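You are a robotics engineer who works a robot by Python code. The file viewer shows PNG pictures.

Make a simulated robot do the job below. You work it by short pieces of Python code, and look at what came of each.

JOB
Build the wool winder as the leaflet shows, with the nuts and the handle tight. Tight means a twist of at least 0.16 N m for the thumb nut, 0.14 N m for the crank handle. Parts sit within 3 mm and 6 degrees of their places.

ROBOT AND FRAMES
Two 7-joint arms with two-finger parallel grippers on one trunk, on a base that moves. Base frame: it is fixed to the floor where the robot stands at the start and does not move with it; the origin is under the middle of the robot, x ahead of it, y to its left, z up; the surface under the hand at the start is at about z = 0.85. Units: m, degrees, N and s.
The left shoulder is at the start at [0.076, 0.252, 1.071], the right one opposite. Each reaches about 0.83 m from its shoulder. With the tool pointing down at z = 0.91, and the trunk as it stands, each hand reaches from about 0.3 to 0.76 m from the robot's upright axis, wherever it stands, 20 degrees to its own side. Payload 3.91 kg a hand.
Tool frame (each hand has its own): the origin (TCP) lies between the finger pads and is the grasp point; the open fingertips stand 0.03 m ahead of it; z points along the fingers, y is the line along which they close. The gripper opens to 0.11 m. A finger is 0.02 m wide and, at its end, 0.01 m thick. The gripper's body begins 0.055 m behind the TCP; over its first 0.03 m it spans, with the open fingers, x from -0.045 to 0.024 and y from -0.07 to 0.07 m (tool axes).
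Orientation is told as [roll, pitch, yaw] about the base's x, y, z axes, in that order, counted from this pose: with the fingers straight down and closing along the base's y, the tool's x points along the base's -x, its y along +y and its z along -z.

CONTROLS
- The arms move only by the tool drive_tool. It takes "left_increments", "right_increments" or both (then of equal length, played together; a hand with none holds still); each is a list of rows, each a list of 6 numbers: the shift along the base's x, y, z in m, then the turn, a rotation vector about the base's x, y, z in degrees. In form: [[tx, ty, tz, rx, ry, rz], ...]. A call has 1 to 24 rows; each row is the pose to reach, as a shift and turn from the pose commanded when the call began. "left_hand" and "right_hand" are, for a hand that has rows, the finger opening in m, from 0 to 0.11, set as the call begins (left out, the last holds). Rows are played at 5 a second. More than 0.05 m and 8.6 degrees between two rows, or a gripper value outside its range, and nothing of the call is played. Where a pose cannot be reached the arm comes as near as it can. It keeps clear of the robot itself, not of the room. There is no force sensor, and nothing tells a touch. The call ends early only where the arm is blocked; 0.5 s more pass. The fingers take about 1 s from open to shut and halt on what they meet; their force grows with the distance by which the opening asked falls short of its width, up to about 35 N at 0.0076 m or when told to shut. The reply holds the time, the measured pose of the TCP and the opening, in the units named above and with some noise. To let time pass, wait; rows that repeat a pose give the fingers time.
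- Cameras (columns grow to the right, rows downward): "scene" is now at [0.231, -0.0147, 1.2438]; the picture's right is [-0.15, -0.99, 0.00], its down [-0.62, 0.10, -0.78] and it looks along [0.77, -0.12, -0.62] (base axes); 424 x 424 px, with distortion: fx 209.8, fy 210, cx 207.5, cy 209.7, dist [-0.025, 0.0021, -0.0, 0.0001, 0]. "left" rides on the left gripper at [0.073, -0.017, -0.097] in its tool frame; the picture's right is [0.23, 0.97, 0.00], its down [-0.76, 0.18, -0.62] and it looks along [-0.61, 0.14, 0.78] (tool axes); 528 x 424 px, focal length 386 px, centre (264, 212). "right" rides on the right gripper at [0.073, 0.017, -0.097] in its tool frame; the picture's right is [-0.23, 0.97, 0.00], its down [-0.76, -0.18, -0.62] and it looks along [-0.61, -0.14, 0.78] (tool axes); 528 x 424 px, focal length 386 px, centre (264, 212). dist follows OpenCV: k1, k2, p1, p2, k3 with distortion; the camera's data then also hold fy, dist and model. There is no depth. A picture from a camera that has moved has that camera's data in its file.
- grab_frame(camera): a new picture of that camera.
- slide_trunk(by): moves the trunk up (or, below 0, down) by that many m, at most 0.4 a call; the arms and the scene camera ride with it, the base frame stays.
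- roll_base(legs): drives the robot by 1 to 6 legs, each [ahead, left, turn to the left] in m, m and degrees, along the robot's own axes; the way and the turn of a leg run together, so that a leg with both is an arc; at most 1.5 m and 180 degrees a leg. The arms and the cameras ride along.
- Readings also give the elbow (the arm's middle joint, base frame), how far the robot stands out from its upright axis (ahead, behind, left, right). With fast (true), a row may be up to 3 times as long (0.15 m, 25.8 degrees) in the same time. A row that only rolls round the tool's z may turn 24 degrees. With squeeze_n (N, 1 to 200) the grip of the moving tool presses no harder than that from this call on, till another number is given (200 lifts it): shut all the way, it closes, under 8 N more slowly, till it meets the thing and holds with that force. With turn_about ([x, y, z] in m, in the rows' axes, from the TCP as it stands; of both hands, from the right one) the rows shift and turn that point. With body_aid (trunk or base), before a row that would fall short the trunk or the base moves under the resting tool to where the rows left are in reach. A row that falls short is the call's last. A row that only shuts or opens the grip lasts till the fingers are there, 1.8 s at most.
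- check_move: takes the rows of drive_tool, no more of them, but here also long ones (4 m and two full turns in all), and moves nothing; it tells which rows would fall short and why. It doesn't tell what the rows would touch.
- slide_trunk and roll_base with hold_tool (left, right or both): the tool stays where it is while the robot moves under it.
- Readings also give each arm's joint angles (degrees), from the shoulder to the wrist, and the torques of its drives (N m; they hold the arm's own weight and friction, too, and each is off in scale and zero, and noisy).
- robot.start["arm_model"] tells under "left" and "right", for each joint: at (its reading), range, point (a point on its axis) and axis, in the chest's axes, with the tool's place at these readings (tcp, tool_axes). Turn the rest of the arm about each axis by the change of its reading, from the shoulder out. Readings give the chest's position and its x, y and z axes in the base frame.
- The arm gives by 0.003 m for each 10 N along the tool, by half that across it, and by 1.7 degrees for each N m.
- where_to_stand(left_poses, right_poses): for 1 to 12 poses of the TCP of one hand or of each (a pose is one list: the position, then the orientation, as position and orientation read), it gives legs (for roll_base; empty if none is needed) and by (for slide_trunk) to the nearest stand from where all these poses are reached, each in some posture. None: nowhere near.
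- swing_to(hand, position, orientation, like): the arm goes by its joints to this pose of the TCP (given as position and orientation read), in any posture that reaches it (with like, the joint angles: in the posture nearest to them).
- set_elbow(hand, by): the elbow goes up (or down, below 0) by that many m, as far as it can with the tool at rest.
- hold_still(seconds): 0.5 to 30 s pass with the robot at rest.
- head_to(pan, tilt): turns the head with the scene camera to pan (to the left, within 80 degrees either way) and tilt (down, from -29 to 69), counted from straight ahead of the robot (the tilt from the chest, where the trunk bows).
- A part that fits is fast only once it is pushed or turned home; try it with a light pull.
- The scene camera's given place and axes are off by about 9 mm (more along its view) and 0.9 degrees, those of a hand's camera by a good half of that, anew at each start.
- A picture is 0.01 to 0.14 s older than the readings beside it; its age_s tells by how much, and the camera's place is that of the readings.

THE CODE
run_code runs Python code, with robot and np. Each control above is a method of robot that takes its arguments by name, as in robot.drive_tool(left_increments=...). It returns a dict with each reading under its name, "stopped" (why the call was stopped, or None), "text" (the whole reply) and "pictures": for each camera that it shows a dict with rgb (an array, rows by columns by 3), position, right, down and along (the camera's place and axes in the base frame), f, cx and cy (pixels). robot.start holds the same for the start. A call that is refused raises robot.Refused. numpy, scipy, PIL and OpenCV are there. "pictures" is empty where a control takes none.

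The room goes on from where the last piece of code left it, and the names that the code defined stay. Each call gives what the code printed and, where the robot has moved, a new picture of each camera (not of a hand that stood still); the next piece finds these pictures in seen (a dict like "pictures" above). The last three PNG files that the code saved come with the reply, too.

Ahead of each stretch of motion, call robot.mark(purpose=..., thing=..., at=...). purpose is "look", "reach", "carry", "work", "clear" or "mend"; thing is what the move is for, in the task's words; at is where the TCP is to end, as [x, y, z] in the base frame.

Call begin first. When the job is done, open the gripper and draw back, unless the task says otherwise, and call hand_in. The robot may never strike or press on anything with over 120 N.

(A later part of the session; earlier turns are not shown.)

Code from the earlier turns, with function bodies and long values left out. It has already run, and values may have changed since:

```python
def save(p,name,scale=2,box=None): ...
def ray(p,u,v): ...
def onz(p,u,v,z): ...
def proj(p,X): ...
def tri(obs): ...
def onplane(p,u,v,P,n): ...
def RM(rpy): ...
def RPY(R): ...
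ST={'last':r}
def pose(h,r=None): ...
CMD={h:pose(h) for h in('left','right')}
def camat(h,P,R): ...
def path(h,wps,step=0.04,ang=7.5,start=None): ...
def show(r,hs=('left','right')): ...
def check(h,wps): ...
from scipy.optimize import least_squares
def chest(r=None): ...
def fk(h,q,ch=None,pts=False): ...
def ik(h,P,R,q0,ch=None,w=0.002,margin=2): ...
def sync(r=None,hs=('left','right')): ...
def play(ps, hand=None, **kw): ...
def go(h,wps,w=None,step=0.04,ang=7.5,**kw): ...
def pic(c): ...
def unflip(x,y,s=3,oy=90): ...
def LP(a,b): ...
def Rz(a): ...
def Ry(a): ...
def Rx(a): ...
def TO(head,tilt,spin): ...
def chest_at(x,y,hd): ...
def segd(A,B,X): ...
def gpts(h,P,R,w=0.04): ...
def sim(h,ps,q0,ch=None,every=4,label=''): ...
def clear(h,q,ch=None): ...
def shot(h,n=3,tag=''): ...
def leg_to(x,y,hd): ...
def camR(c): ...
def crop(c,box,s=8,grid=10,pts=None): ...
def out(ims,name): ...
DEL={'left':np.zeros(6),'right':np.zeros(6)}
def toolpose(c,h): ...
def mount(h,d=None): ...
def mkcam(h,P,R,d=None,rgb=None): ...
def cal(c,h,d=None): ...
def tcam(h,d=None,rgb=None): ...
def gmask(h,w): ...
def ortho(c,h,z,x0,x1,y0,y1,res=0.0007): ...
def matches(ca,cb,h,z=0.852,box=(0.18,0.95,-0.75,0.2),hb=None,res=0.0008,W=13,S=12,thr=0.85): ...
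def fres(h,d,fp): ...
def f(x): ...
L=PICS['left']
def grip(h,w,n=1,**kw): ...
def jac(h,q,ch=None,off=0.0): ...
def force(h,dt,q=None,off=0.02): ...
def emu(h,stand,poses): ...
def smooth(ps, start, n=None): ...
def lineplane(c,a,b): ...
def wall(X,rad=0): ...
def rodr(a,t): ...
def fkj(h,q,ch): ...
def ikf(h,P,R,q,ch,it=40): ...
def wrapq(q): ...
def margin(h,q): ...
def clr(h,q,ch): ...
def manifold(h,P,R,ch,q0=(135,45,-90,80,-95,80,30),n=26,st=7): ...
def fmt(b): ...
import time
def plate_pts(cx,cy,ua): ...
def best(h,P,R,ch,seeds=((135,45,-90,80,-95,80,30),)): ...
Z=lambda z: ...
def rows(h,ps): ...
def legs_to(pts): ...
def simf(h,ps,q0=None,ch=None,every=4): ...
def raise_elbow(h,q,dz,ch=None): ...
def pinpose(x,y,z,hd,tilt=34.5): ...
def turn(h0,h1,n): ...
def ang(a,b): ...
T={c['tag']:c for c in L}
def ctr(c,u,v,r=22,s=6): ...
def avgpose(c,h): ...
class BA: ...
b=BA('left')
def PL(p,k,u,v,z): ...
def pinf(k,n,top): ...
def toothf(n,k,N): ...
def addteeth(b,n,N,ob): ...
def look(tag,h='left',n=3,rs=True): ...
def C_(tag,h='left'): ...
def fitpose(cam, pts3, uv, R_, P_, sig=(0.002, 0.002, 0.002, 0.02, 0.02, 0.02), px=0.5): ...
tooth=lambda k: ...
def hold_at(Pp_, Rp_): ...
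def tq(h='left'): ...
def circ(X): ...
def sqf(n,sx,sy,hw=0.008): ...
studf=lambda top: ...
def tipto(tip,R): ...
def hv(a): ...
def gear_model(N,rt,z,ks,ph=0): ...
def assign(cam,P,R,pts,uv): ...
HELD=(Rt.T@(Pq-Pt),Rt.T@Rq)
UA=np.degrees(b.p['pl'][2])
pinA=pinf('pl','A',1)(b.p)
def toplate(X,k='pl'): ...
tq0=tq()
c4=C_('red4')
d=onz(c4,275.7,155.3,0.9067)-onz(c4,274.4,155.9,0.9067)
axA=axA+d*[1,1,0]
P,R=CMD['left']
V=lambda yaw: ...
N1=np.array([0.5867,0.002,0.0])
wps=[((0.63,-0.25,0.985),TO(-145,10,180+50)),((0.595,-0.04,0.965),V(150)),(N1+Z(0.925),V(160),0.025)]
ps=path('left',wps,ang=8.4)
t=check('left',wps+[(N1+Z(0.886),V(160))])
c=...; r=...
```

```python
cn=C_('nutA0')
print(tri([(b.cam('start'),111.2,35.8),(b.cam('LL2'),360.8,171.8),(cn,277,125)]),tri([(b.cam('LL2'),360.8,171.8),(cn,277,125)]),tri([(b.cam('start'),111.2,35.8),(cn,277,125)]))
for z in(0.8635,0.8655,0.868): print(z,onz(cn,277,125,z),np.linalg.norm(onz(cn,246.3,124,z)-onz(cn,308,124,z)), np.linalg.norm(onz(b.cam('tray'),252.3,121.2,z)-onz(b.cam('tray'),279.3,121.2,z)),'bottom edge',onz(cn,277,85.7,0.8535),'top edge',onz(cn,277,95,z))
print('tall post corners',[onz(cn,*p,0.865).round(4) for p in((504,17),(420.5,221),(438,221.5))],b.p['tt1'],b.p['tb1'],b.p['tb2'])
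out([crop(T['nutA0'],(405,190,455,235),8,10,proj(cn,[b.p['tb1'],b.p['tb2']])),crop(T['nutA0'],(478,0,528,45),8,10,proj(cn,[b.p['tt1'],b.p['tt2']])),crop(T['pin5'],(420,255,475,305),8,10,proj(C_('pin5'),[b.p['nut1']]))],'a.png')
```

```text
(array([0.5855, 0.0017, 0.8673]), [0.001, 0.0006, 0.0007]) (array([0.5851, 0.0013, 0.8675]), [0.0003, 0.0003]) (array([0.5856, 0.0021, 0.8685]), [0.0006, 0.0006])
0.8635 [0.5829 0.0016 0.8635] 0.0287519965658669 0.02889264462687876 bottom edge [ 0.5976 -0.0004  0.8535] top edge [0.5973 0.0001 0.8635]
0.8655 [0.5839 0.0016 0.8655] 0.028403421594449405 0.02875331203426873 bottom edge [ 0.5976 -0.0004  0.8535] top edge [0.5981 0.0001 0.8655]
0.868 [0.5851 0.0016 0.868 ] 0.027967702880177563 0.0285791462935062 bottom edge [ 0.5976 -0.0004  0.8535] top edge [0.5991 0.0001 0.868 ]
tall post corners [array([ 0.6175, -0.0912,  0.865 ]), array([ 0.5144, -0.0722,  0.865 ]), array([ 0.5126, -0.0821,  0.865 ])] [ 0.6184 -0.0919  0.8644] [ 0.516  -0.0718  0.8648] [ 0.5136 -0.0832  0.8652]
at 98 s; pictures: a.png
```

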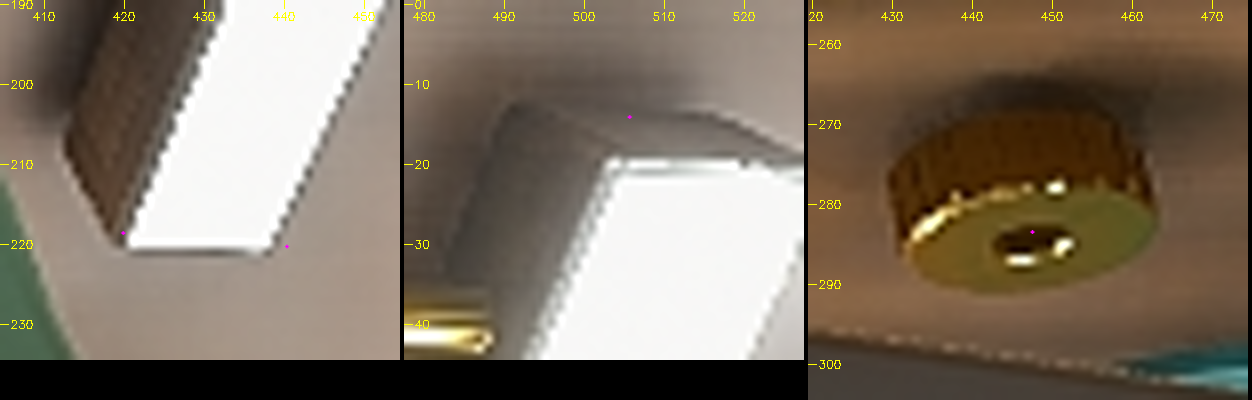

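```python
from scipy.sparse import lil_matrix
def solve(s,verbose=True,nfev=25):
    ns=list(s.p);sz=np.cumsum([0]+[len(s.p[n]) for n in ns])
    def un(x): return {n:x[sz[i]:sz[i+1]] for i,n in enumerate(ns)}
    x0=np.concatenate([s.p[n] for n in ns]);f=lambda x:s.res(un(x));r0=f(x0)
    pose_ix={n[5:]:sz[i] for i,n in enumerate(ns) if n.startswith('pose_')}
    own=np.array([o[0] for o in s.obs for _ in(0,1)]+['']*(len(r0)-2*len(s.obs)),dtype=object)
    k=len(r0)-sum(len(v) for v,_ in s.pr.values())
    for n,(v,_) in s.pr.items():
        if n.startswith('pose_'): own[k:k+6]=n[5:]
        k+=len(v)
    other=[j for i,n in enumerate(ns) if not n.startswith('pose_') for j in range(sz[i],sz[i+1])]
    def jac_(x):
        r=f(x);J=np.zeros((len(r),len(x)))
        for j in other: y=x.copy();y[j]+=1e-6;J[:,j]=(f(y)-r)/1e-6
        for a in range(6):
            y=x.copy()
            for t,j in pose_ix.items(): y[j+a]+=1e-6
            d=(f(y)-r)/1e-6
            for t,j in pose_ix.items(): m=own==t;J[m,j+a]=d[m]
        return J
    o=least_squares(f,x0,jac_,x_scale=1e-3,loss='soft_l1',f_scale=2.5,max_nfev=nfev,ftol=1e-4)
    s.p=un(o.x);sd=np.sqrt(np.diag(np.linalg.pinv(o.jac.T@o.jac)));s.sd={n:sd[sz[i]:sz[i+1]] for i,n in enumerate(ns)}
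    e=o.fun[:2*len(s.obs)].reshape(-1,2);print('rms',np.sqrt((e**2).mean()),'bad',[(s.obs[i][0],s.obs[i][2],s.obs[i][3],e[i].round(1).tolist()) for i in np.where(np.abs(e).max(1)>2.5)[0]])
BA.solve=solve
b.add('nutA0','nut1',277,125,0.4);b.add('pin5','nut1',447.6,285,0.7);b.add('nutA0','tb1',419.8,221,0.7);b.add('nutA0','tb2',438.6,221.5,0.7);b.add('nutA0','tt1',502.5,19,0.7)
b.add('red4',pinf('pl','A',1),275.7,155.3,0.7);b.add('red5',pinf('pl','A',1),286,169,0.4);b.add('red_on',pinf('pl','A',1),268,151.3,0.4)
c_=b.cam('red0');ob=[(161.7,30.7),(150.3,57),(144.7,85.7),(144.7,114.3),(150,141.3),(239.3,226),(263.7,229.5),(287,228),(311.7,221.5),(378.5,28.7),(390,54),(395.3,80.7),(395.5,107.3),(391,133),(382.3,157.7)]
for u,v in ob:
    k=int(np.argmin([np.linalg.norm(proj(c_,toothf('red',k,30)(b.p))-[u,v]) for k in range(30)]));b.add('red0',toothf('red',k,30),u,v,0.8)
b.add('red0',lambda p:np.r_[p['red'][:2],p['redhub']],279,112,0.5)
t=time.time();b.solve();print(time.time()-t);b.pp('d','fing','pl','dim','pinion','red','redhub','nut1','nut2','tb1','tb2','tt1','tt2',*['pose_'+t for t in('nutA0','red0','red4','red5','red_on','pin5','pin2')])
```

```text
rms 0.4457486088118953 bad []
6.549466609954834
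d [  1.79  -8.98  -7.63 -18.92   0.47   2.17] +- [0.34 0.26 0.61 1.25 1.34 1.3 ]
fing [ 9.59  1.   -0.33] +- [0.12 0.17 0.49]
pl [ 680.54 -325.45 1152.08] +- [0.26 0.33 2.82]
dim [ 96.04  56.01 868.59  39.39  29.82] +- [0.1  0.09 0.72 0.42 0.28]
pinion [643.62 130.91 864.72  23.45 285.83] +- [0.36 0.42 0.76 0.14 5.3 ]
red [751.58  78.72 864.67  63.12  31.86] +- [0.43 0.38 0.73 0.21 1.86]
redhub [880.7] +- [1.04]
nut1 [585.89   1.59 868.23] +- [0.38 0.36 0.83]
nut2 [468.5  -40.68 867.82] +- [0.63 0.63 2.16]
tb1 [515.68 -71.79 866.27] +- [0.5  0.45 0.92]
tb2 [513.41 -82.89 865.79] +- [0.5  0.45 0.92]
tt1 [617.91 -91.43 865.26] +- [0.4  0.39 0.86]
tt2 [ 615.75 -102.73  865.52] +- [0.48 0.5  1.03]
pose_nutA0 [ 0.84  0.01 -0.07 -0.05 -0.21  0.09] +- [0.49 0.36 0.54 1.29 1.3  1.27]
pose_red0 [ 0.12  0.12 -0.58 -0.02 -0.05 -0.11] +- [0.41 0.41 0.49 1.28 1.27 1.16]
pose_red4 [ 0.74 -0.01  0.   -0.   -0.11  0.02] +- [0.39 0.38 0.59 1.3  1.3  1.3 ]
pose_red5 [-0.1   0.88  0.18  0.    0.01 -0.03] +- [0.34 0.36 0.6  1.3  1.3  1.3 ]
pose_red_on [-0.03 -0.07 -0.01 -0.02  0.01  0.  ] +- [0.35 0.35 0.59 1.3  1.3  1.3 ]
pose_pin5 [-0.11  0.09  0.15  0.07  0.06  0.52] +- [0.36 0.43 0.52 1.25 1.27 1.22]
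pose_pin2 [-0.07 -0.05  0.07 -0.03 -0.19  0.  ] +- [0.31 0.4  0.41 1.26 1.25 1.16]
at 98 s; pictures: none, as the robot has not moved
```

```python
DEL['left']=b.p['d'].copy()
cc=b.cam('nutA0');CMD['left']=(cc['P'],cc['R'])
N1=np.r_[b.p['nut1'][:2],0]
r=go('left',[(N1+Z(0.8885),V(160),0.012)],w=0.04)
c=look('nutA1');cn=C_('nutA1')
out([crop(c,(230,90,340,200),7,10,proj(cn,[b.p['nut1'],np.r_[c['avg'][0][:2],b.p['nut1'][2]]]))],'a.png')
```

```text
nutA1 at [0.5863 0.002  0.889 ] minus cmd mm [0.4 0.4 0.5] deg [-0.29  0.08  0.26] w 0.0398
at 99 s; pictures: scene, left, a.png
```

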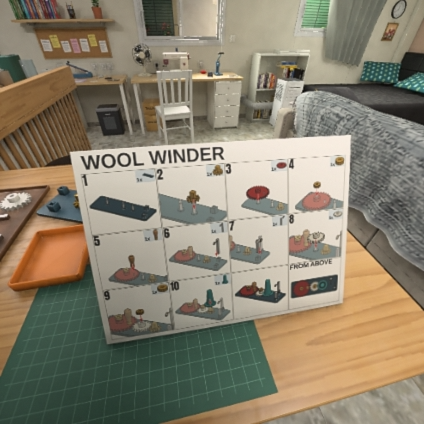

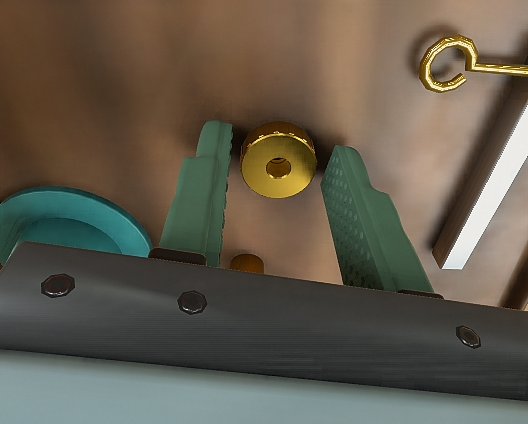

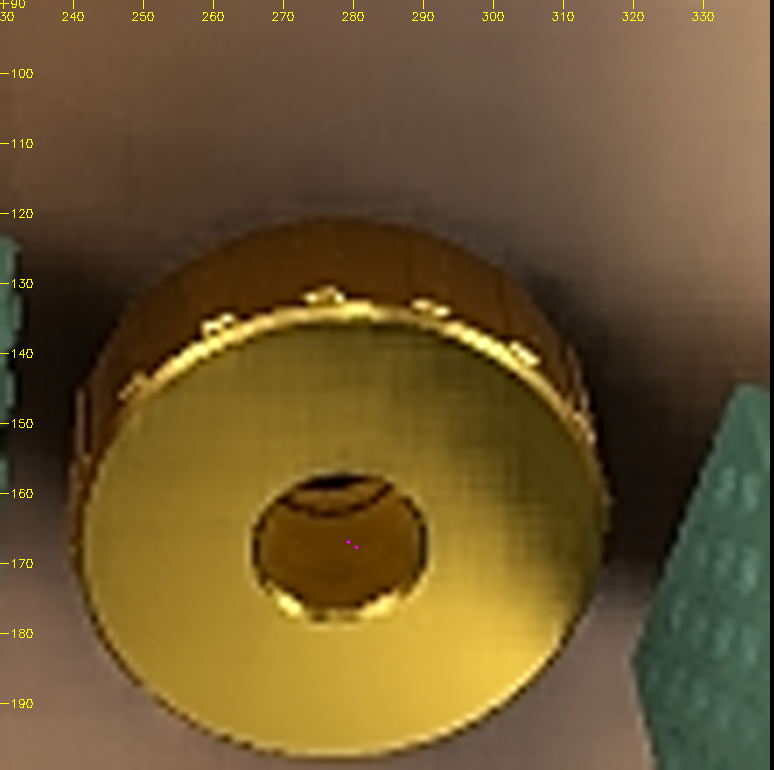

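```python
r=grip('left',0.0,squeeze_n=12);show(r,['left']);c=look('nutA2',rs=False)
axA=np.r_[pinf('pl','A',1)(b.p)[:2],0];zA=pinf('pl','A',1)(b.p)[2];print(axA,zA)
robot.mark(purpose="carry", thing="thumb nut", at=(axA+Z(0.93)).round(4).tolist())
P,R=CMD['left']
wps=[(P+Z(0.04),R,0.02),((0.615,-0.12,0.975),V(200)),((0.638,-0.35,0.975),V(262)),(axA+Z(zA+0.032+0.012),V(278),0.025)]
ps=path('left',wps,ang=8.4);simf('left',ps);t=check('left',wps+[(axA+Z(0.925),V(y)) for y in(278,180,80,-40)]);print(t,len(ps))
if t.startswith('every'):
    r=play({'left':ps});show(r,['left']);print(clear('left',r['left_joint angles']));print([l for l in r['text'].split('\n') if 'allow' in l])
    c=look('nutA3')
    out([crop(T['nutA2'],(230,90,340,205),6,10),crop(c,(230,90,340,205),6,10,proj(C_('nutA3'),[axA+Z(zA),axA+Z(zA-0.013)]))],'a.png')
```

```text
t 100.4 stopped None
left [0.5865, 0.0025, 0.8887] [0.3, 0.0, 160.3] w 0.0288 q [128.9, 104.7, -94.0, 88.0, -91.6, 92.9, -4.2] tq [1.69, -2.53, 8.36, 0.73, 0.25, -0.22, 0.05] el [0.2804, 0.0542, 1.0623]
nutA2 at [0.5862 0.002  0.889 ] minus cmd mm [-0.1 -0.  -0. ] deg [-0. -0.  0.] w 0.0288
[ 0.6415 -0.4132  0.    ] 0.9079811096046408
3 [ 0.598 -0.047  0.947] [131 100 -87  90 -91 103  19]  m 12 j6 leaf 0.238 wall 0.082 [0.31  0.043 1.071]
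7 [ 0.618 -0.149  0.975] [132  88 -86  93 -89 105  65]  m 10 j6 leaf 0.198 wall 0.119 [0.364 0.007 1.084]
11 [ 0.629 -0.264  0.975] [131  75 -87  93 -87 103 110]  m 12 j6 leaf 0.130 wall 0.176 [ 0.418 -0.049  1.096]
15 [ 0.639 -0.371  0.967] [130  60 -88  87 -86 100 147]  m 15 j6 leaf 0.070 wall 0.252 [ 0.461 -0.125  1.103]
17 [ 0.641 -0.413  0.952] [128  54 -88  83 -87  97 160]  m 12 j7 leaf 0.048 wall 0.285 [ 0.473 -0.158  1.101]
every row is in reach 18
t 104.5 stopped None
left [0.6406, -0.4138, 0.9542] [0.1, 0.0, -82.0] w 0.0288 q [129.1, 53.6, -89.6, 83.4, -86.4, 97.0, 160.2] tq [14.66, -1.36, 8.47, 0.46, 0.34, -0.06, -0.01] el [0.4723, -0.158, 1.1066]
leaf 0.049 wall 0.285 table 0.159 E [0.473, -0.158, 1.105]
["left joints allow a turn about the tool's z of: [330.0, -10.0]"]
nutA3 at [ 0.6412 -0.4137  0.9539] minus cmd mm [-0.3 -0.5  1.9] deg [ 0.02 -0.11 -0.  ] w 0.0288
at 104 s; pictures: scene, left, a.png
```

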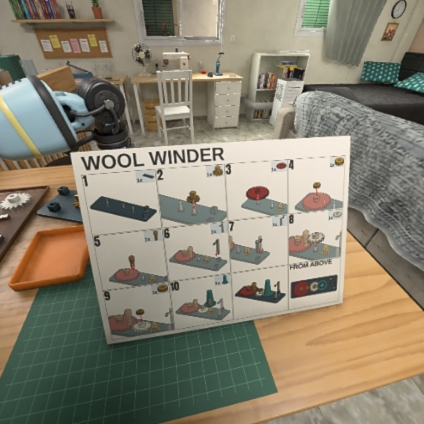

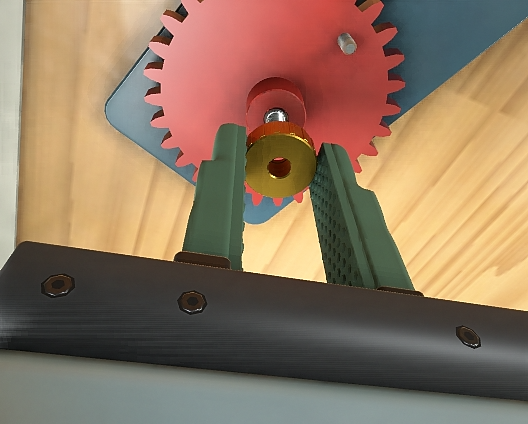

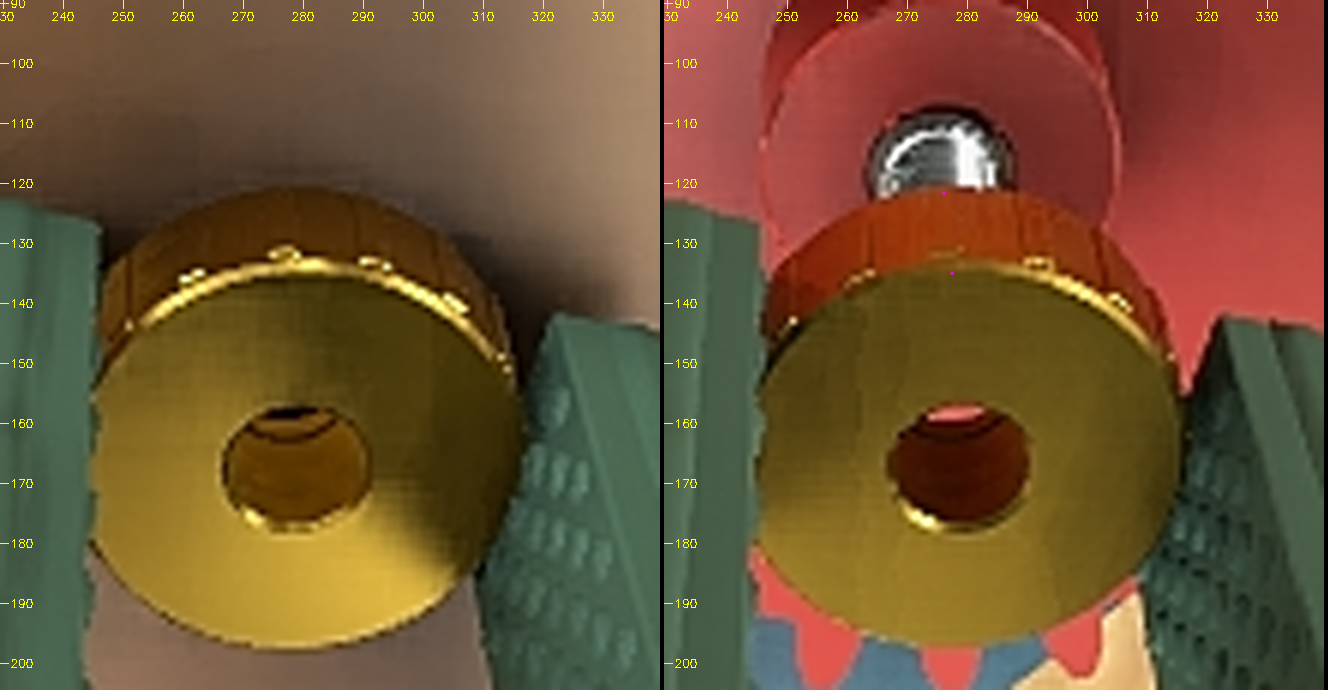

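```python
cn=C_('nutA3');o=onz(cn,275.7,118.5,0.893);print(o,axA)
ct=tcam('left');o_,d_=ray(ct,278.8,167.3);print('nut in tool',o_+d_*(0.021-o_[2])/d_[2])
aimA=axA*0.5+0.5*o*[1,1,0];tq0=tq()
r=go('left',[(aimA+Z(0.943),V(278),0.006),(aimA+Z(0.9345),V(278),0.002)]);show(r,['left'])
c=look('nutA4',rs=False);print('F',force('left',tq()-tq0))
out([crop(c,(225,70,340,205),6,10,proj(C_('nutA4'),[axA+Z(zA),axA+Z(0.893)]))],'a.png')
```

```text
[ 0.6412 -0.4127  0.893 ] [ 0.6415 -0.4132  0.    ]
nut in tool [-0.0004 -0.0002  0.021 ]
t 106.3 stopped None
left [0.6411, -0.4123, 0.9344] [-0.1, 0.3, -82.2] w 0.0288 q [127.1, 53.8, -90.0, 83.7, -87.2, 95.1, 160.0] tq [13.4, -2.19, 8.52, 0.55, 0.15, -1.21, 0.05] el [0.4716, -0.1555, 1.098]
nutA4 at [ 0.6413 -0.4133  0.9345] minus cmd mm [-0.  -0.4 -0. ] deg [ 0.22  0.18 -0.15] w 0.0288
F [ 3.3474 -4.2734 -3.6681]
at 106 s; pictures: scene, left, a.png
```

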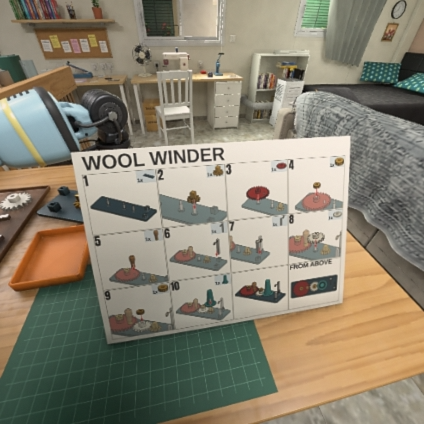

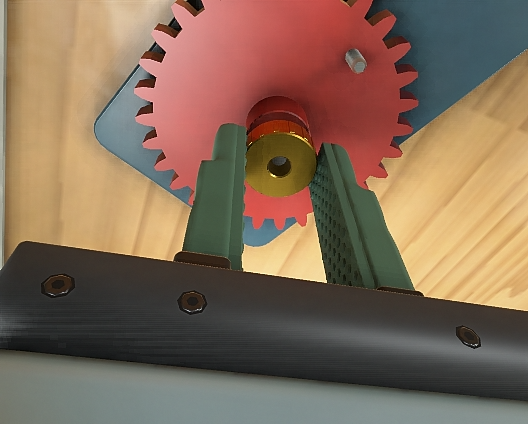

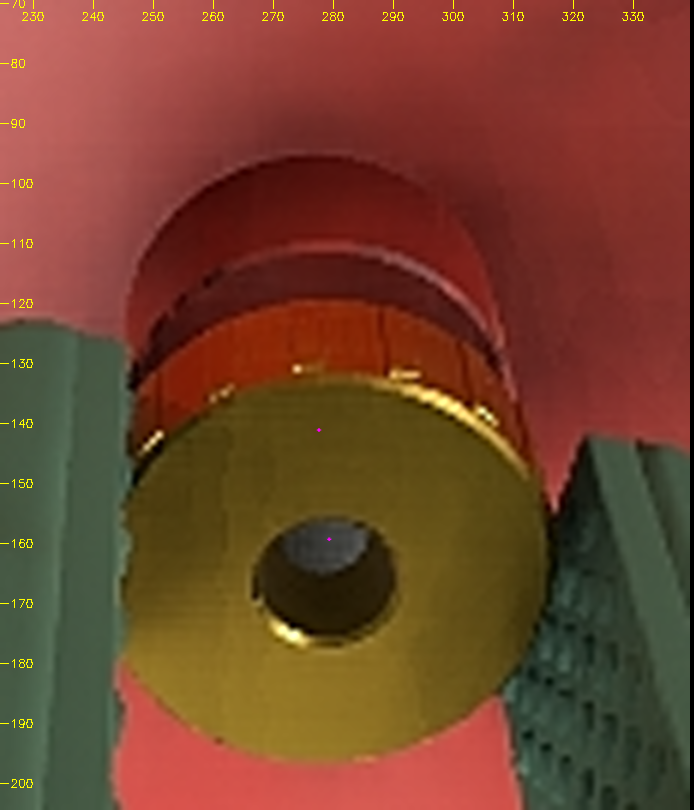

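```python
aimA=aimA+[-0.0005,0.0008,0]
robot.mark(purpose="work", thing="thumb nut", at=(aimA+Z(0.926)).round(4).tolist())
r=go('left',[(aimA+Z(0.9305),V(278),0.002)]);show(r,['left'])
c=look('nutA5',rs=False);print('F',force('left',tq()-tq0))
out([crop(c,(225,70,340,205),6,10,proj(C_('nutA5'),[axA+Z(zA),axA+Z(0.893)]))],'a.png')
```

```text
t 107.2 stopped None
left [0.6409, -0.4124, 0.9339] [0.2, 0.0, -82.1] w 0.0289 q [126.9, 54.0, -89.9, 84.0, -87.4, 94.8, 160.2] tq [10.4, -2.05, 5.98, 1.39, 0.61, -0.77, 0.03] el [0.4745, -0.1557, 1.0927]
nutA5 at [ 0.6409 -0.4133  0.9333] minus cmd mm [ 0.  -1.2  2.8] deg [ 0.03 -0.23 -0.05] w 0.0289
F [ 0.3869 -3.4228 -9.3503]
at 107 s; pictures: scene, a.png
```

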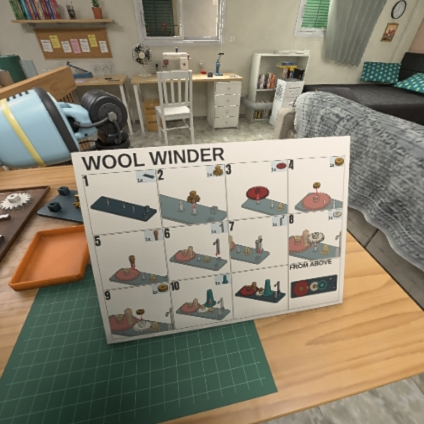

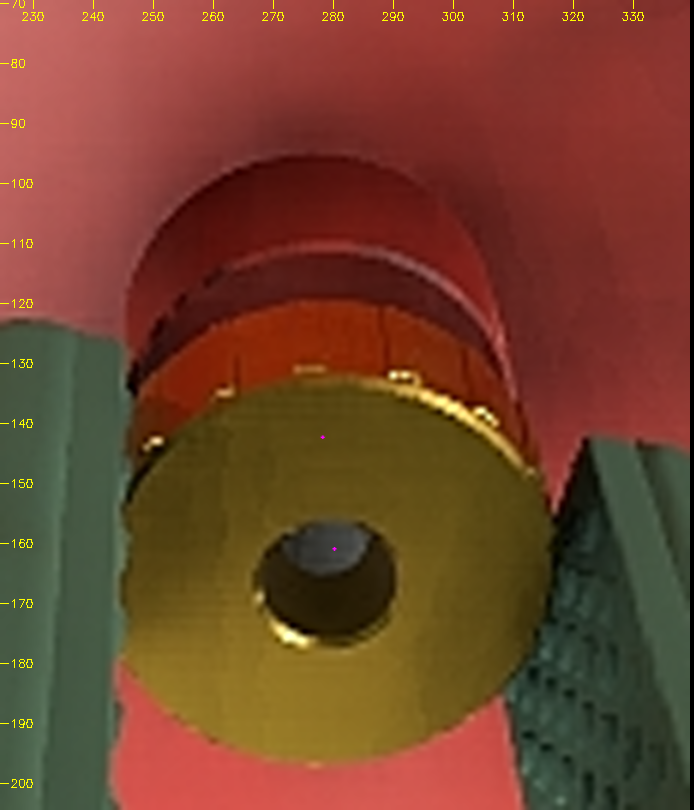

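```python
def roll_rows(deg,step=23.5):
    P,R=CMD['left'];n=int(np.ceil(abs(deg)/step));return [(P,R@Rz(deg*i/n)) for i in range(1,n+1)]  # + is clockwise seen from above
r=play({'left':roll_rows(322)});show(r,['left'])
c=look('nutA6',rs=False);print('F',force('left',tq()-tq0))
out([crop(c,(225,70,340,205),6,10,proj(C_('nutA6'),[axA+Z(zA),axA+Z(0.893)]))],'a.png')
```

```text
t 110.3 stopped None
left [0.6409, -0.412, 0.931] [-0.3, -0.1, -44.1] w 0.0286 q [124.4, 54.1, -87.5, 83.9, -88.4, 95.1, -162.0] tq [12.5, -0.52, 7.26, 0.89, 0.18, -0.39, -0.02] el [0.4733, -0.1554, 1.092]
nutA6 at [ 0.6412 -0.4126  0.9307] minus cmd mm [ 0.3 -0.5  0.2] deg [-0.31  0.14 -0.08] w 0.0286
F [ 1.2727 -0.8654 -4.6872]
at 110 s; pictures: scene, left, a.png
```

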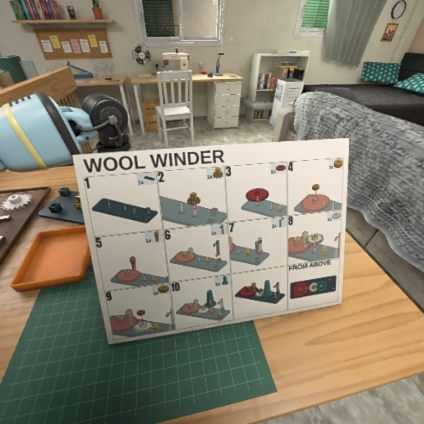

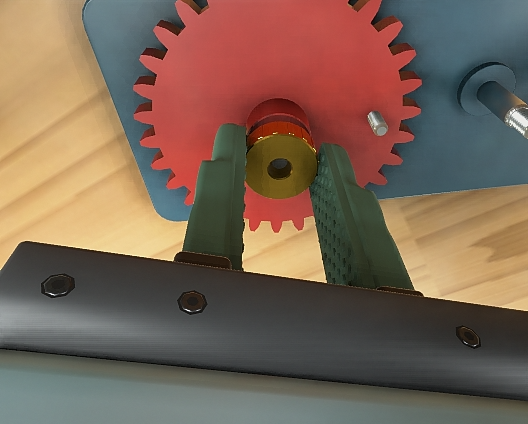

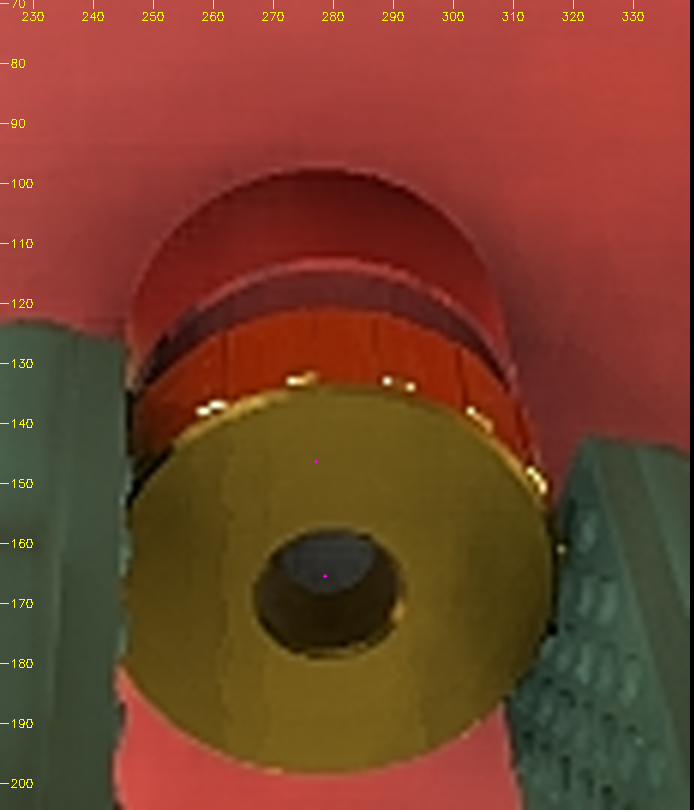

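```python
def stroke(tag,dz,deg=322,wopen=0.036,sq=12,back=None,dxy=(0,0)):
    P,R=CMD['left'];P2=P+[dxy[0],dxy[1],dz];back=deg if back is None else back
    n=int(np.ceil(back/23.5));ps=[(P2,R)]*2+[(P2,R@Rz(-back*i/n)) for i in range(1,n+1)]
    r=play({'left':ps},{'left':wopen});t_open=tq()
    r=grip('left',0.0,squeeze_n=sq);w=r['left_width'];t_closed=tq()
    r=play({'left':roll_rows(deg)})
    c=look(tag,rs=False);print('  w',w,'q7',r['left_joint angles'][6],'t7 open/closed/end',t_open[6],t_closed[6],tq()[6],'F',force('left',tq()-t_open).round(1))
    return c
for k in range(3):
    c=stroke('nutA7_%d'%k,-0.0008 if k==0 else -0.0011,dxy=(0.0001,-0.0002) if k==0 else (0,0))
    if abs(tq()[6])>0.15: break
out([crop(x,(235,85,325,205),5,10) for x in L[-3:]],'a.png')
```

```text
nutA7_0 at [ 0.6406 -0.4139  0.9264] minus cmd mm [-0.3 -1.6 -3.3] deg [0.04 0.22 0.14] w 0.0277
  w 0.0283 q7 -161.7 t7 open/closed/end -0.01 0.08 0.1 F [-0.1  1.   5.9]
nutA7_1 at [ 0.6415 -0.4131  0.9256] minus cmd mm [ 0.6 -0.8 -3. ] deg [ 0.09  0.2  -0.33] w 0.0287
  w 0.0287 q7 -162.2 t7 open/closed/end -0.04 0.01 -0.07 F [ 2.9 -0.3  3. ]
nutA7_2 at [ 0.6415 -0.4133  0.9238] minus cmd mm [ 0.6 -1.  -3.7] deg [0.   0.22 0.09] w 0.029
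  w 0.029 q7 -161.7 t7 open/closed/end -0.01 0.03 0.06 F [0.7 0.5 6.2]
at 136 s; pictures: scene, left, a.png
```

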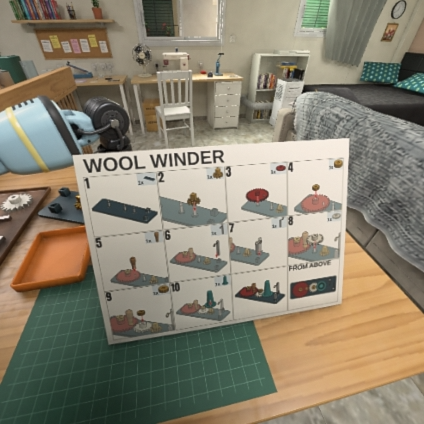

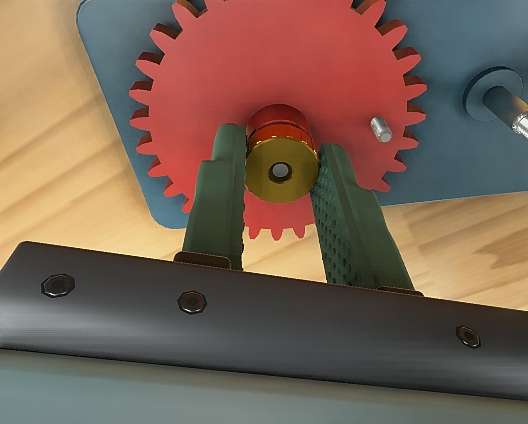

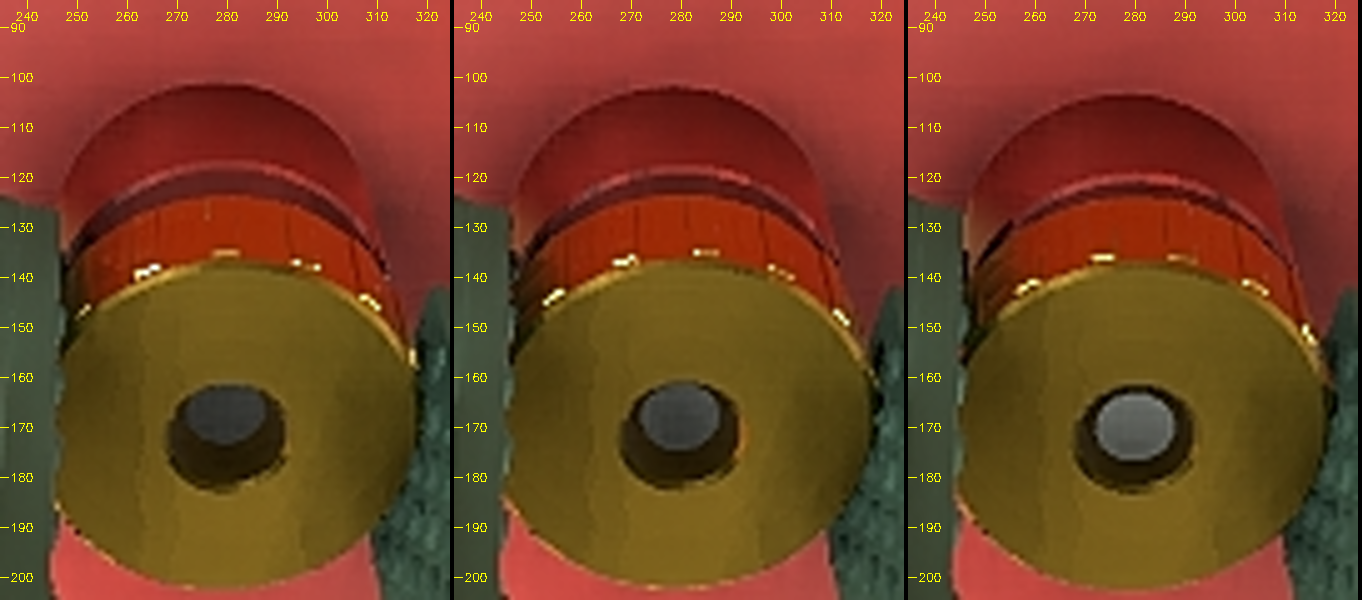

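```python
for k in range(2):
    c=stroke('nutA8_%d'%k,0.0015 if k==0 else -0.0005)
    if abs(tq()[6])>0.18: break
out([crop(x,(235,85,325,205),5,10) for x in L[-3:]],'a.png')
```

```text
nutA8_0 at [ 0.6416 -0.4128  0.9272] minus cmd mm [ 0.6 -0.5 -1.8] deg [0.1  0.13 0.29] w 0.0286
  w 0.0281 q7 -161.5 t7 open/closed/end 0.0 0.04 -0.12 F [ 0.1 -0.5  0.5]
nutA8_1 at [ 0.642  -0.4139  0.9263] minus cmd mm [ 1.  -1.5 -2.2] deg [0.12 0.13 0.24] w 0.0287
  w 0.0287 q7 -161.5 t7 open/closed/end -0.03 0.04 -0.1 F [ 0.4 -3.  -0.2]
at 152 s; pictures: scene, a.png
```

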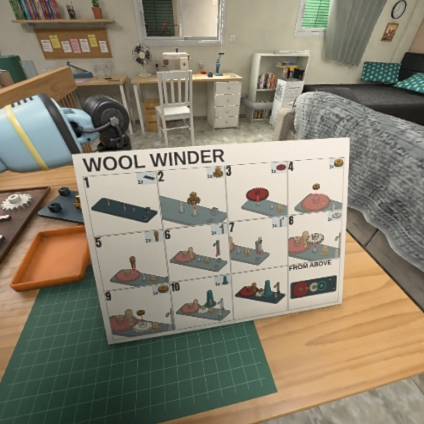

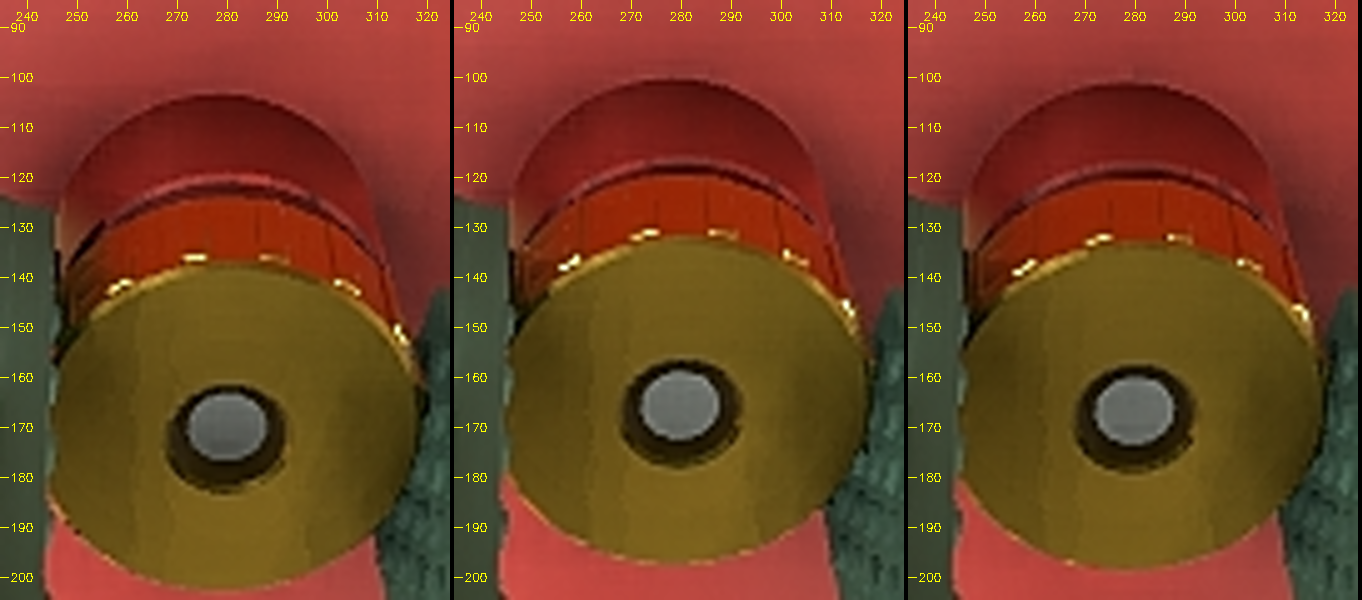

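```python
def tighten(tag,sq,back=45,fwd=38,wopen=0.036,dz=0.0):
    P,R=CMD['left'];P=P+Z(dz);n=int(np.ceil(back/23.5))
    r=play({'left':[(P,R)]*2+[(P,R@Rz(-back*i/n)) for i in range(1,n+1)]},{'left':wopen});t_open=tq()[6]
    r=grip('left',0.0,squeeze_n=sq);c0=look(tag+'a',rs=False);t_closed=tq()[6]
    r=play({'left':roll_rows(fwd,8)});t1=tq()[6];c1=look(tag+'b',rs=False)
    print('t7 open',t_open,'closed',t_closed,'end',t1,'w',r['left_width'],'q7',r['left_joint angles'][6])
    return c0,c1
c0,c1=tighten('nutA9',25)
out([crop(x,(235,85,325,205),5,10) for x in(c0,c1)],'a.png')
```

```text
nutA9a at [ 0.641  -0.4126  0.9271] minus cmd mm [ 0.1 -0.3 -1.4] deg [-0.07  0.02  0.2 ] w 0.028
nutA9b at [ 0.6409 -0.414   0.9263] minus cmd mm [-0.  -1.7 -2.2] deg [0.2  0.32 0.34] w 0.028
t7 open 0.01 closed -0.01 end -0.26 w 0.028 q7 -154.4
at 156 s; pictures: scene, left, a.png
```

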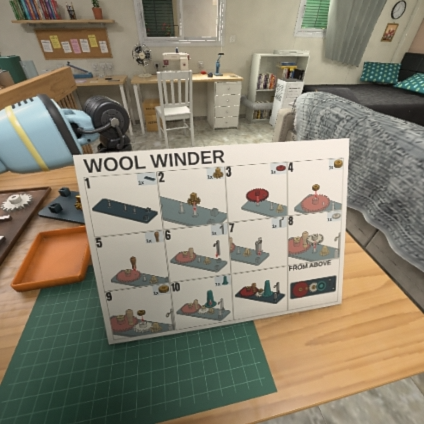

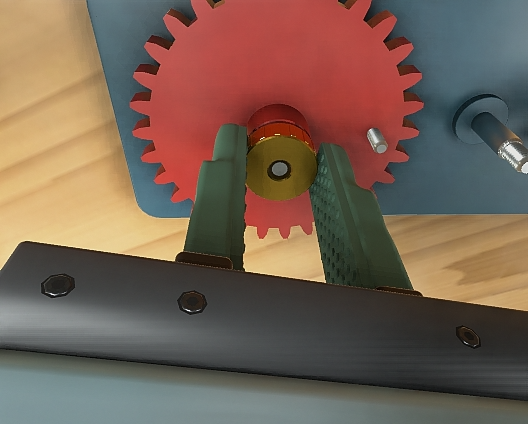

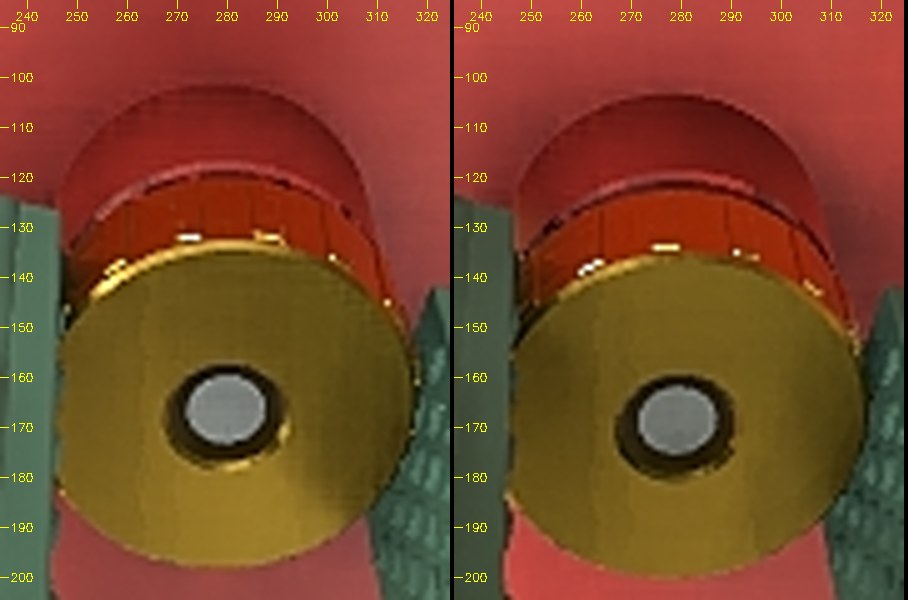

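```python
for i in range(2):
    r=robot.hold_still(seconds=0.5);ST['last']=r;print(r['left_joint torques'][6])
out([crop(T['LL2'],(388,95,458,168),7,10),crop(T['tray'],(185,22,238,78),7,10),crop(T['nutA0'],(222,200,285,278),7,10)],'a.png')
out([crop(T['pin5'],(492,268,528,312),8,10),crop(T['pin2'],(488,30,528,160),5,10),crop(T['nutA1'],(222,245,272,280),8,10)],'b.png')
```

```text
-0.27
-0.23
at 157 s; pictures: scene, a.png, b.png
```

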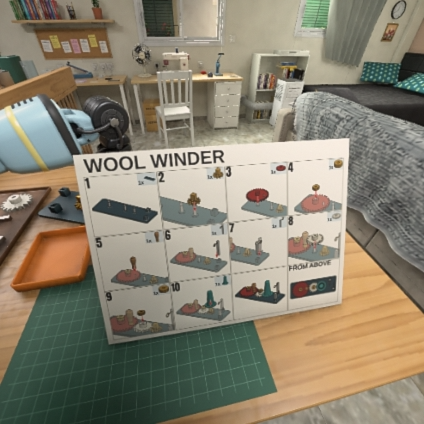

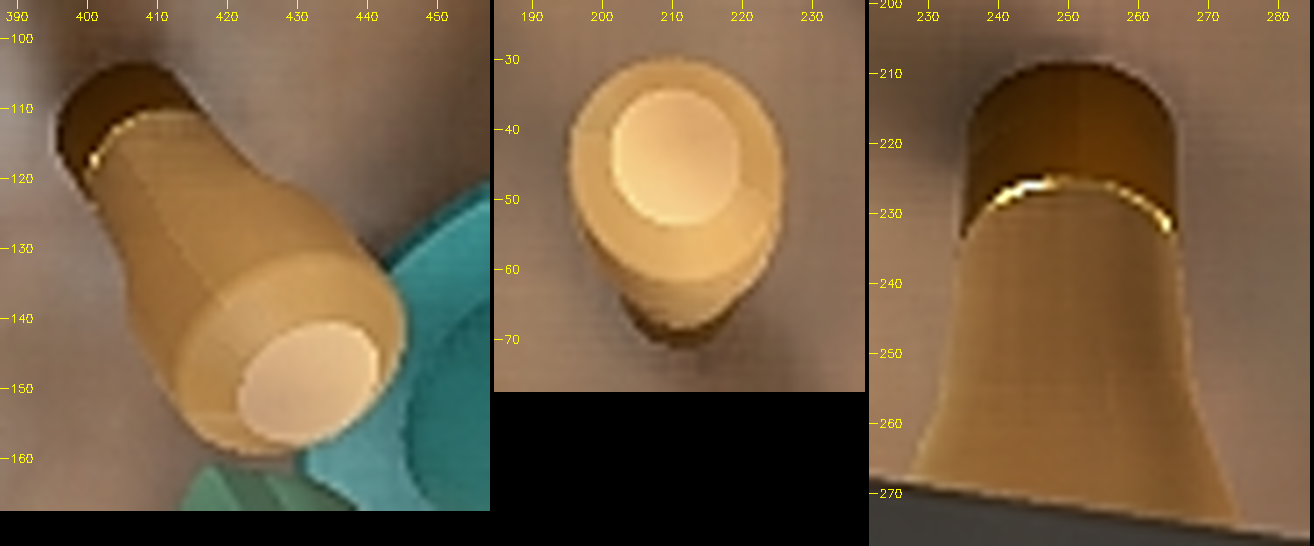

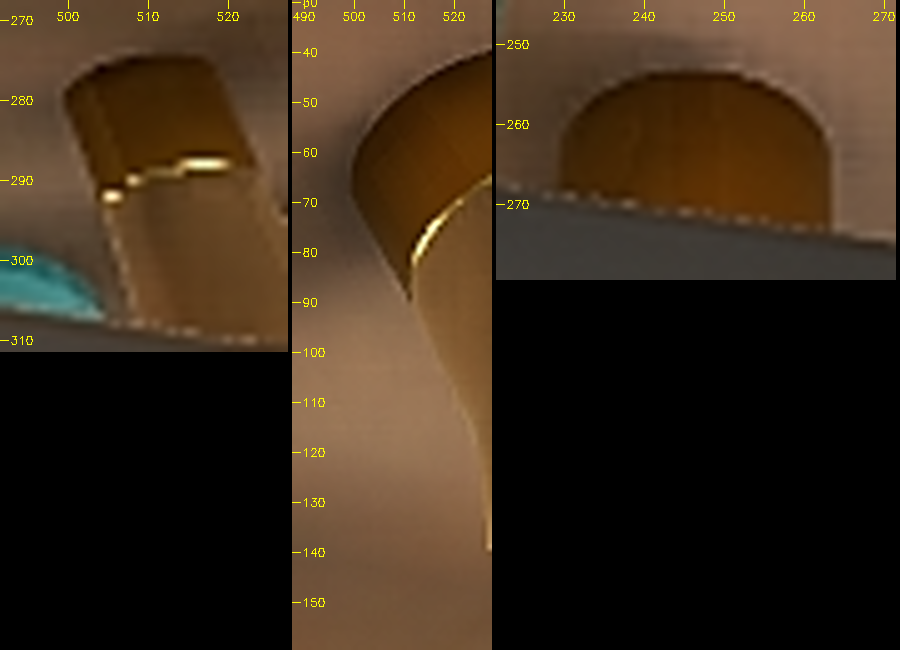

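```python
Ht,e=tri([(b.cam('LL2'),431.5,149.2),(b.cam('tray'),210.4,43.8)]);print(Ht,e)
ca,cb=b.cam('nutA0'),C_('nutA1')
e1=onz(ca,250.7,208.5,0.8563);e2=onz(cb,246,253.3,0.8563);print(e1,e2,'base dia',np.linalg.norm(onz(ca,236,221,0.8563)-onz(ca,265.3,221,0.8563)))
ct_=b.cam('tray')
for z in(0.915,0.92): print('head dia',np.linalg.norm(onz(ct_,195.3,45.5,z)-onz(ct_,226,45.5,z)),'flat',np.linalg.norm(onz(ct_,201.3,43.8,z)-onz(ct_,219.7,43.8,z)))
cl=b.cam('LL2');dirv=(Ht-cl['position'])*[1,1,0];dirv/=np.linalg.norm(dirv)
print('profile heights',[onplane(cl,*p,Ht,dirv).round(4) for p in((445.5,141),(412.5,150),(428,121),(405.5,135),(417,112),(401,122))])
out([crop(T[t],(u-16,v-20,u+16,v+20),9,10) for t,u,v in(('nutA3',346,43),('nutA4',355,61),('nutA8_1',378,127),('nutA9b',377,140),('red5',309,253))],'a.png')
```

```text
[0.5202 0.0243 0.9248] [0.0002, 0.0002]
[0.5298 0.0221 0.8563] [0.5303 0.0232 0.8563] base dia 0.017307208347346212
head dia 0.027038986649091965 flat 0.016193597199681713
head dia 0.026668173765777854 flat 0.015971518075683068
profile heights [array([0.5105, 0.0309, 0.9259]), array([0.5305, 0.017 , 0.9113]), array([0.5113, 0.0304, 0.8882]), array([0.529 , 0.0181, 0.8863]), array([0.5134, 0.029 , 0.8657]), array([0.5266, 0.0198, 0.8638])]
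at 157 s; pictures: a.png
```

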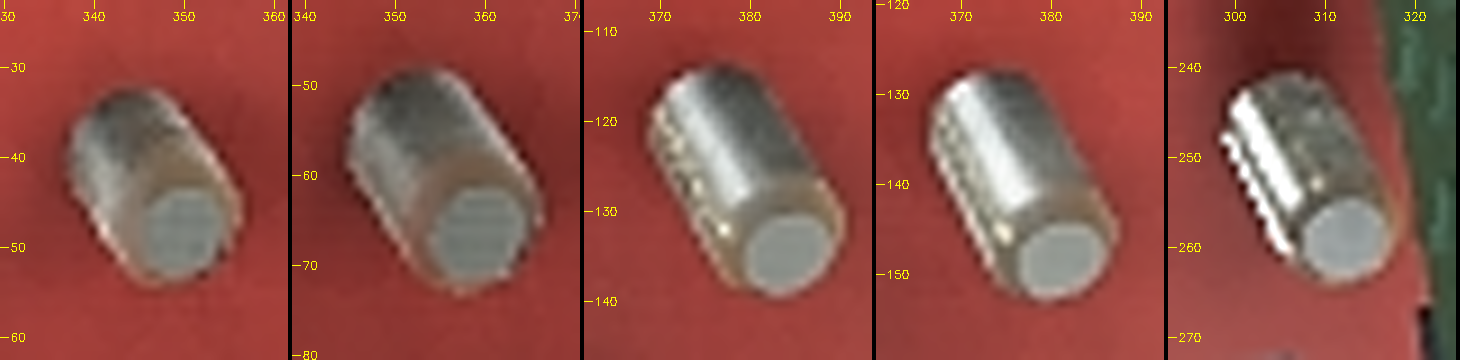

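```python
St,e=tri([(C_('nutA3'),349.6,48),(C_('nutA4'),359.2,66),(C_('nutA8_1'),383.7,134.7),(C_('nutA9b'),381.3,148),(C_('red5'),312,259)]);print('stud',St,e,np.linalg.norm((St-axA)[:2]),ang(axA,St))
P,R=CMD['left']
robot.mark(purpose="clear", thing="thumb nut", at=(P+Z(0.04)).round(4).tolist())
r=play({'left':[(P,R),(P+Z(0.003),R),(P+Z(0.02),R),(P+Z(0.042),R)]},{'left':0.046},squeeze_n=200)
c=look('nutA_on')
H0=np.array([0.5205,0.024,0])
robot.mark(purpose="reach", thing="crank handle", at=[0.5205,0.024,0.927])
wps=[((0.615,-0.27,0.99),V(35)),((0.55,-0.06,0.99),V(120)),(H0+Z(0.972),V(160),0.025)]
ps=path('left',wps,ang=8.4);simf('left',ps+path('left',[(H0+Z(0.927),V(160))],start=wps[-1][:2]));t=check('left',wps+[(H0+Z(0.927),V(160))]);print(t,len(ps))
if t.startswith('every'):
    r=play({'left':ps});show(r,['left']);print(clear('left',r['left_joint angles']))
    c=look('han0')
    out([crop(c,(225,45,335,190),6,10,proj(C_('han0'),[H0+Z(0.9248),H0+Z(0.8563)])),crop(T['nutA_on'],(230,60,400,200),5,10)],'a.png')
```

```text
stud [ 0.6596 -0.3741  0.8894] [0.0005, 0.0001, 0.0003, 0.0005, 0.0001] 0.04309586195049246 65.17839775924207
nutA_on at [ 0.6396 -0.4141  0.9683] minus cmd mm [-1.3 -1.8 -2.2] deg [0.1  0.24 0.18] w 0.0457
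3 [ 0.629 -0.35   0.978] [ 129   63  -85   91  -86  102 -125]  m 13 j6 leaf 0.024 wall 0.233 [ 0.452 -0.105  1.105]
7 [ 0.618 -0.286  0.988] [131  73 -85  95 -86 104 -98]  m 11 j6 leaf 0.049 wall 0.186 [ 0.424 -0.058  1.102]
11 [ 0.597 -0.213  0.99 ] [132  84 -84 100 -86 106 -73]  m 9 j6 leaf 0.103 wall 0.136 [ 0.382 -0.009  1.094]
15 [ 0.574 -0.136  0.99 ] [133  95 -83 103 -87 108 -51]  m 7 j6 leaf 0.166 wall 0.096 [0.332 0.03  1.083]
19 [ 0.55 -0.06  0.99] [134 104 -82 101 -89 111 -31]  m 4 j6 leaf 0.241 wall 0.071 [0.285 0.055 1.072]
23 [0.526 0.007 0.976] [133 112 -82  99 -92 110 -10]  m 5 j6 leaf 0.241 wall 0.056 [0.242 0.069 1.062]
26 [0.52  0.024 0.927] [133 116 -89  99 -93 102  -5]  m 13 j6 leaf 0.241 wall 0.052 [0.222 0.073 1.055]
every row is in reach 25
t 164.1 stopped None
left [0.5217, 0.0251, 0.9712] [0.0, 0.0, 159.8] w 0.0457 q [113.4, 115.4, -71.4, 97.1, -85.1, 100.9, -5.3] tq [-1.97, 1.95, 8.47, 0.35, 0.19, -0.17, 0.08] el [0.2224, 0.0742, 1.102]
leaf 0.241 wall 0.057 table 0.177 E [0.222, 0.074, 1.101]
han0 at [0.5208 0.0248 0.9717] minus cmd mm [ 0.3  0.8 -0.3] deg [-0.03  0.02 -0.23] w 0.0457
at 164 s; pictures: scene, left, a.png
```

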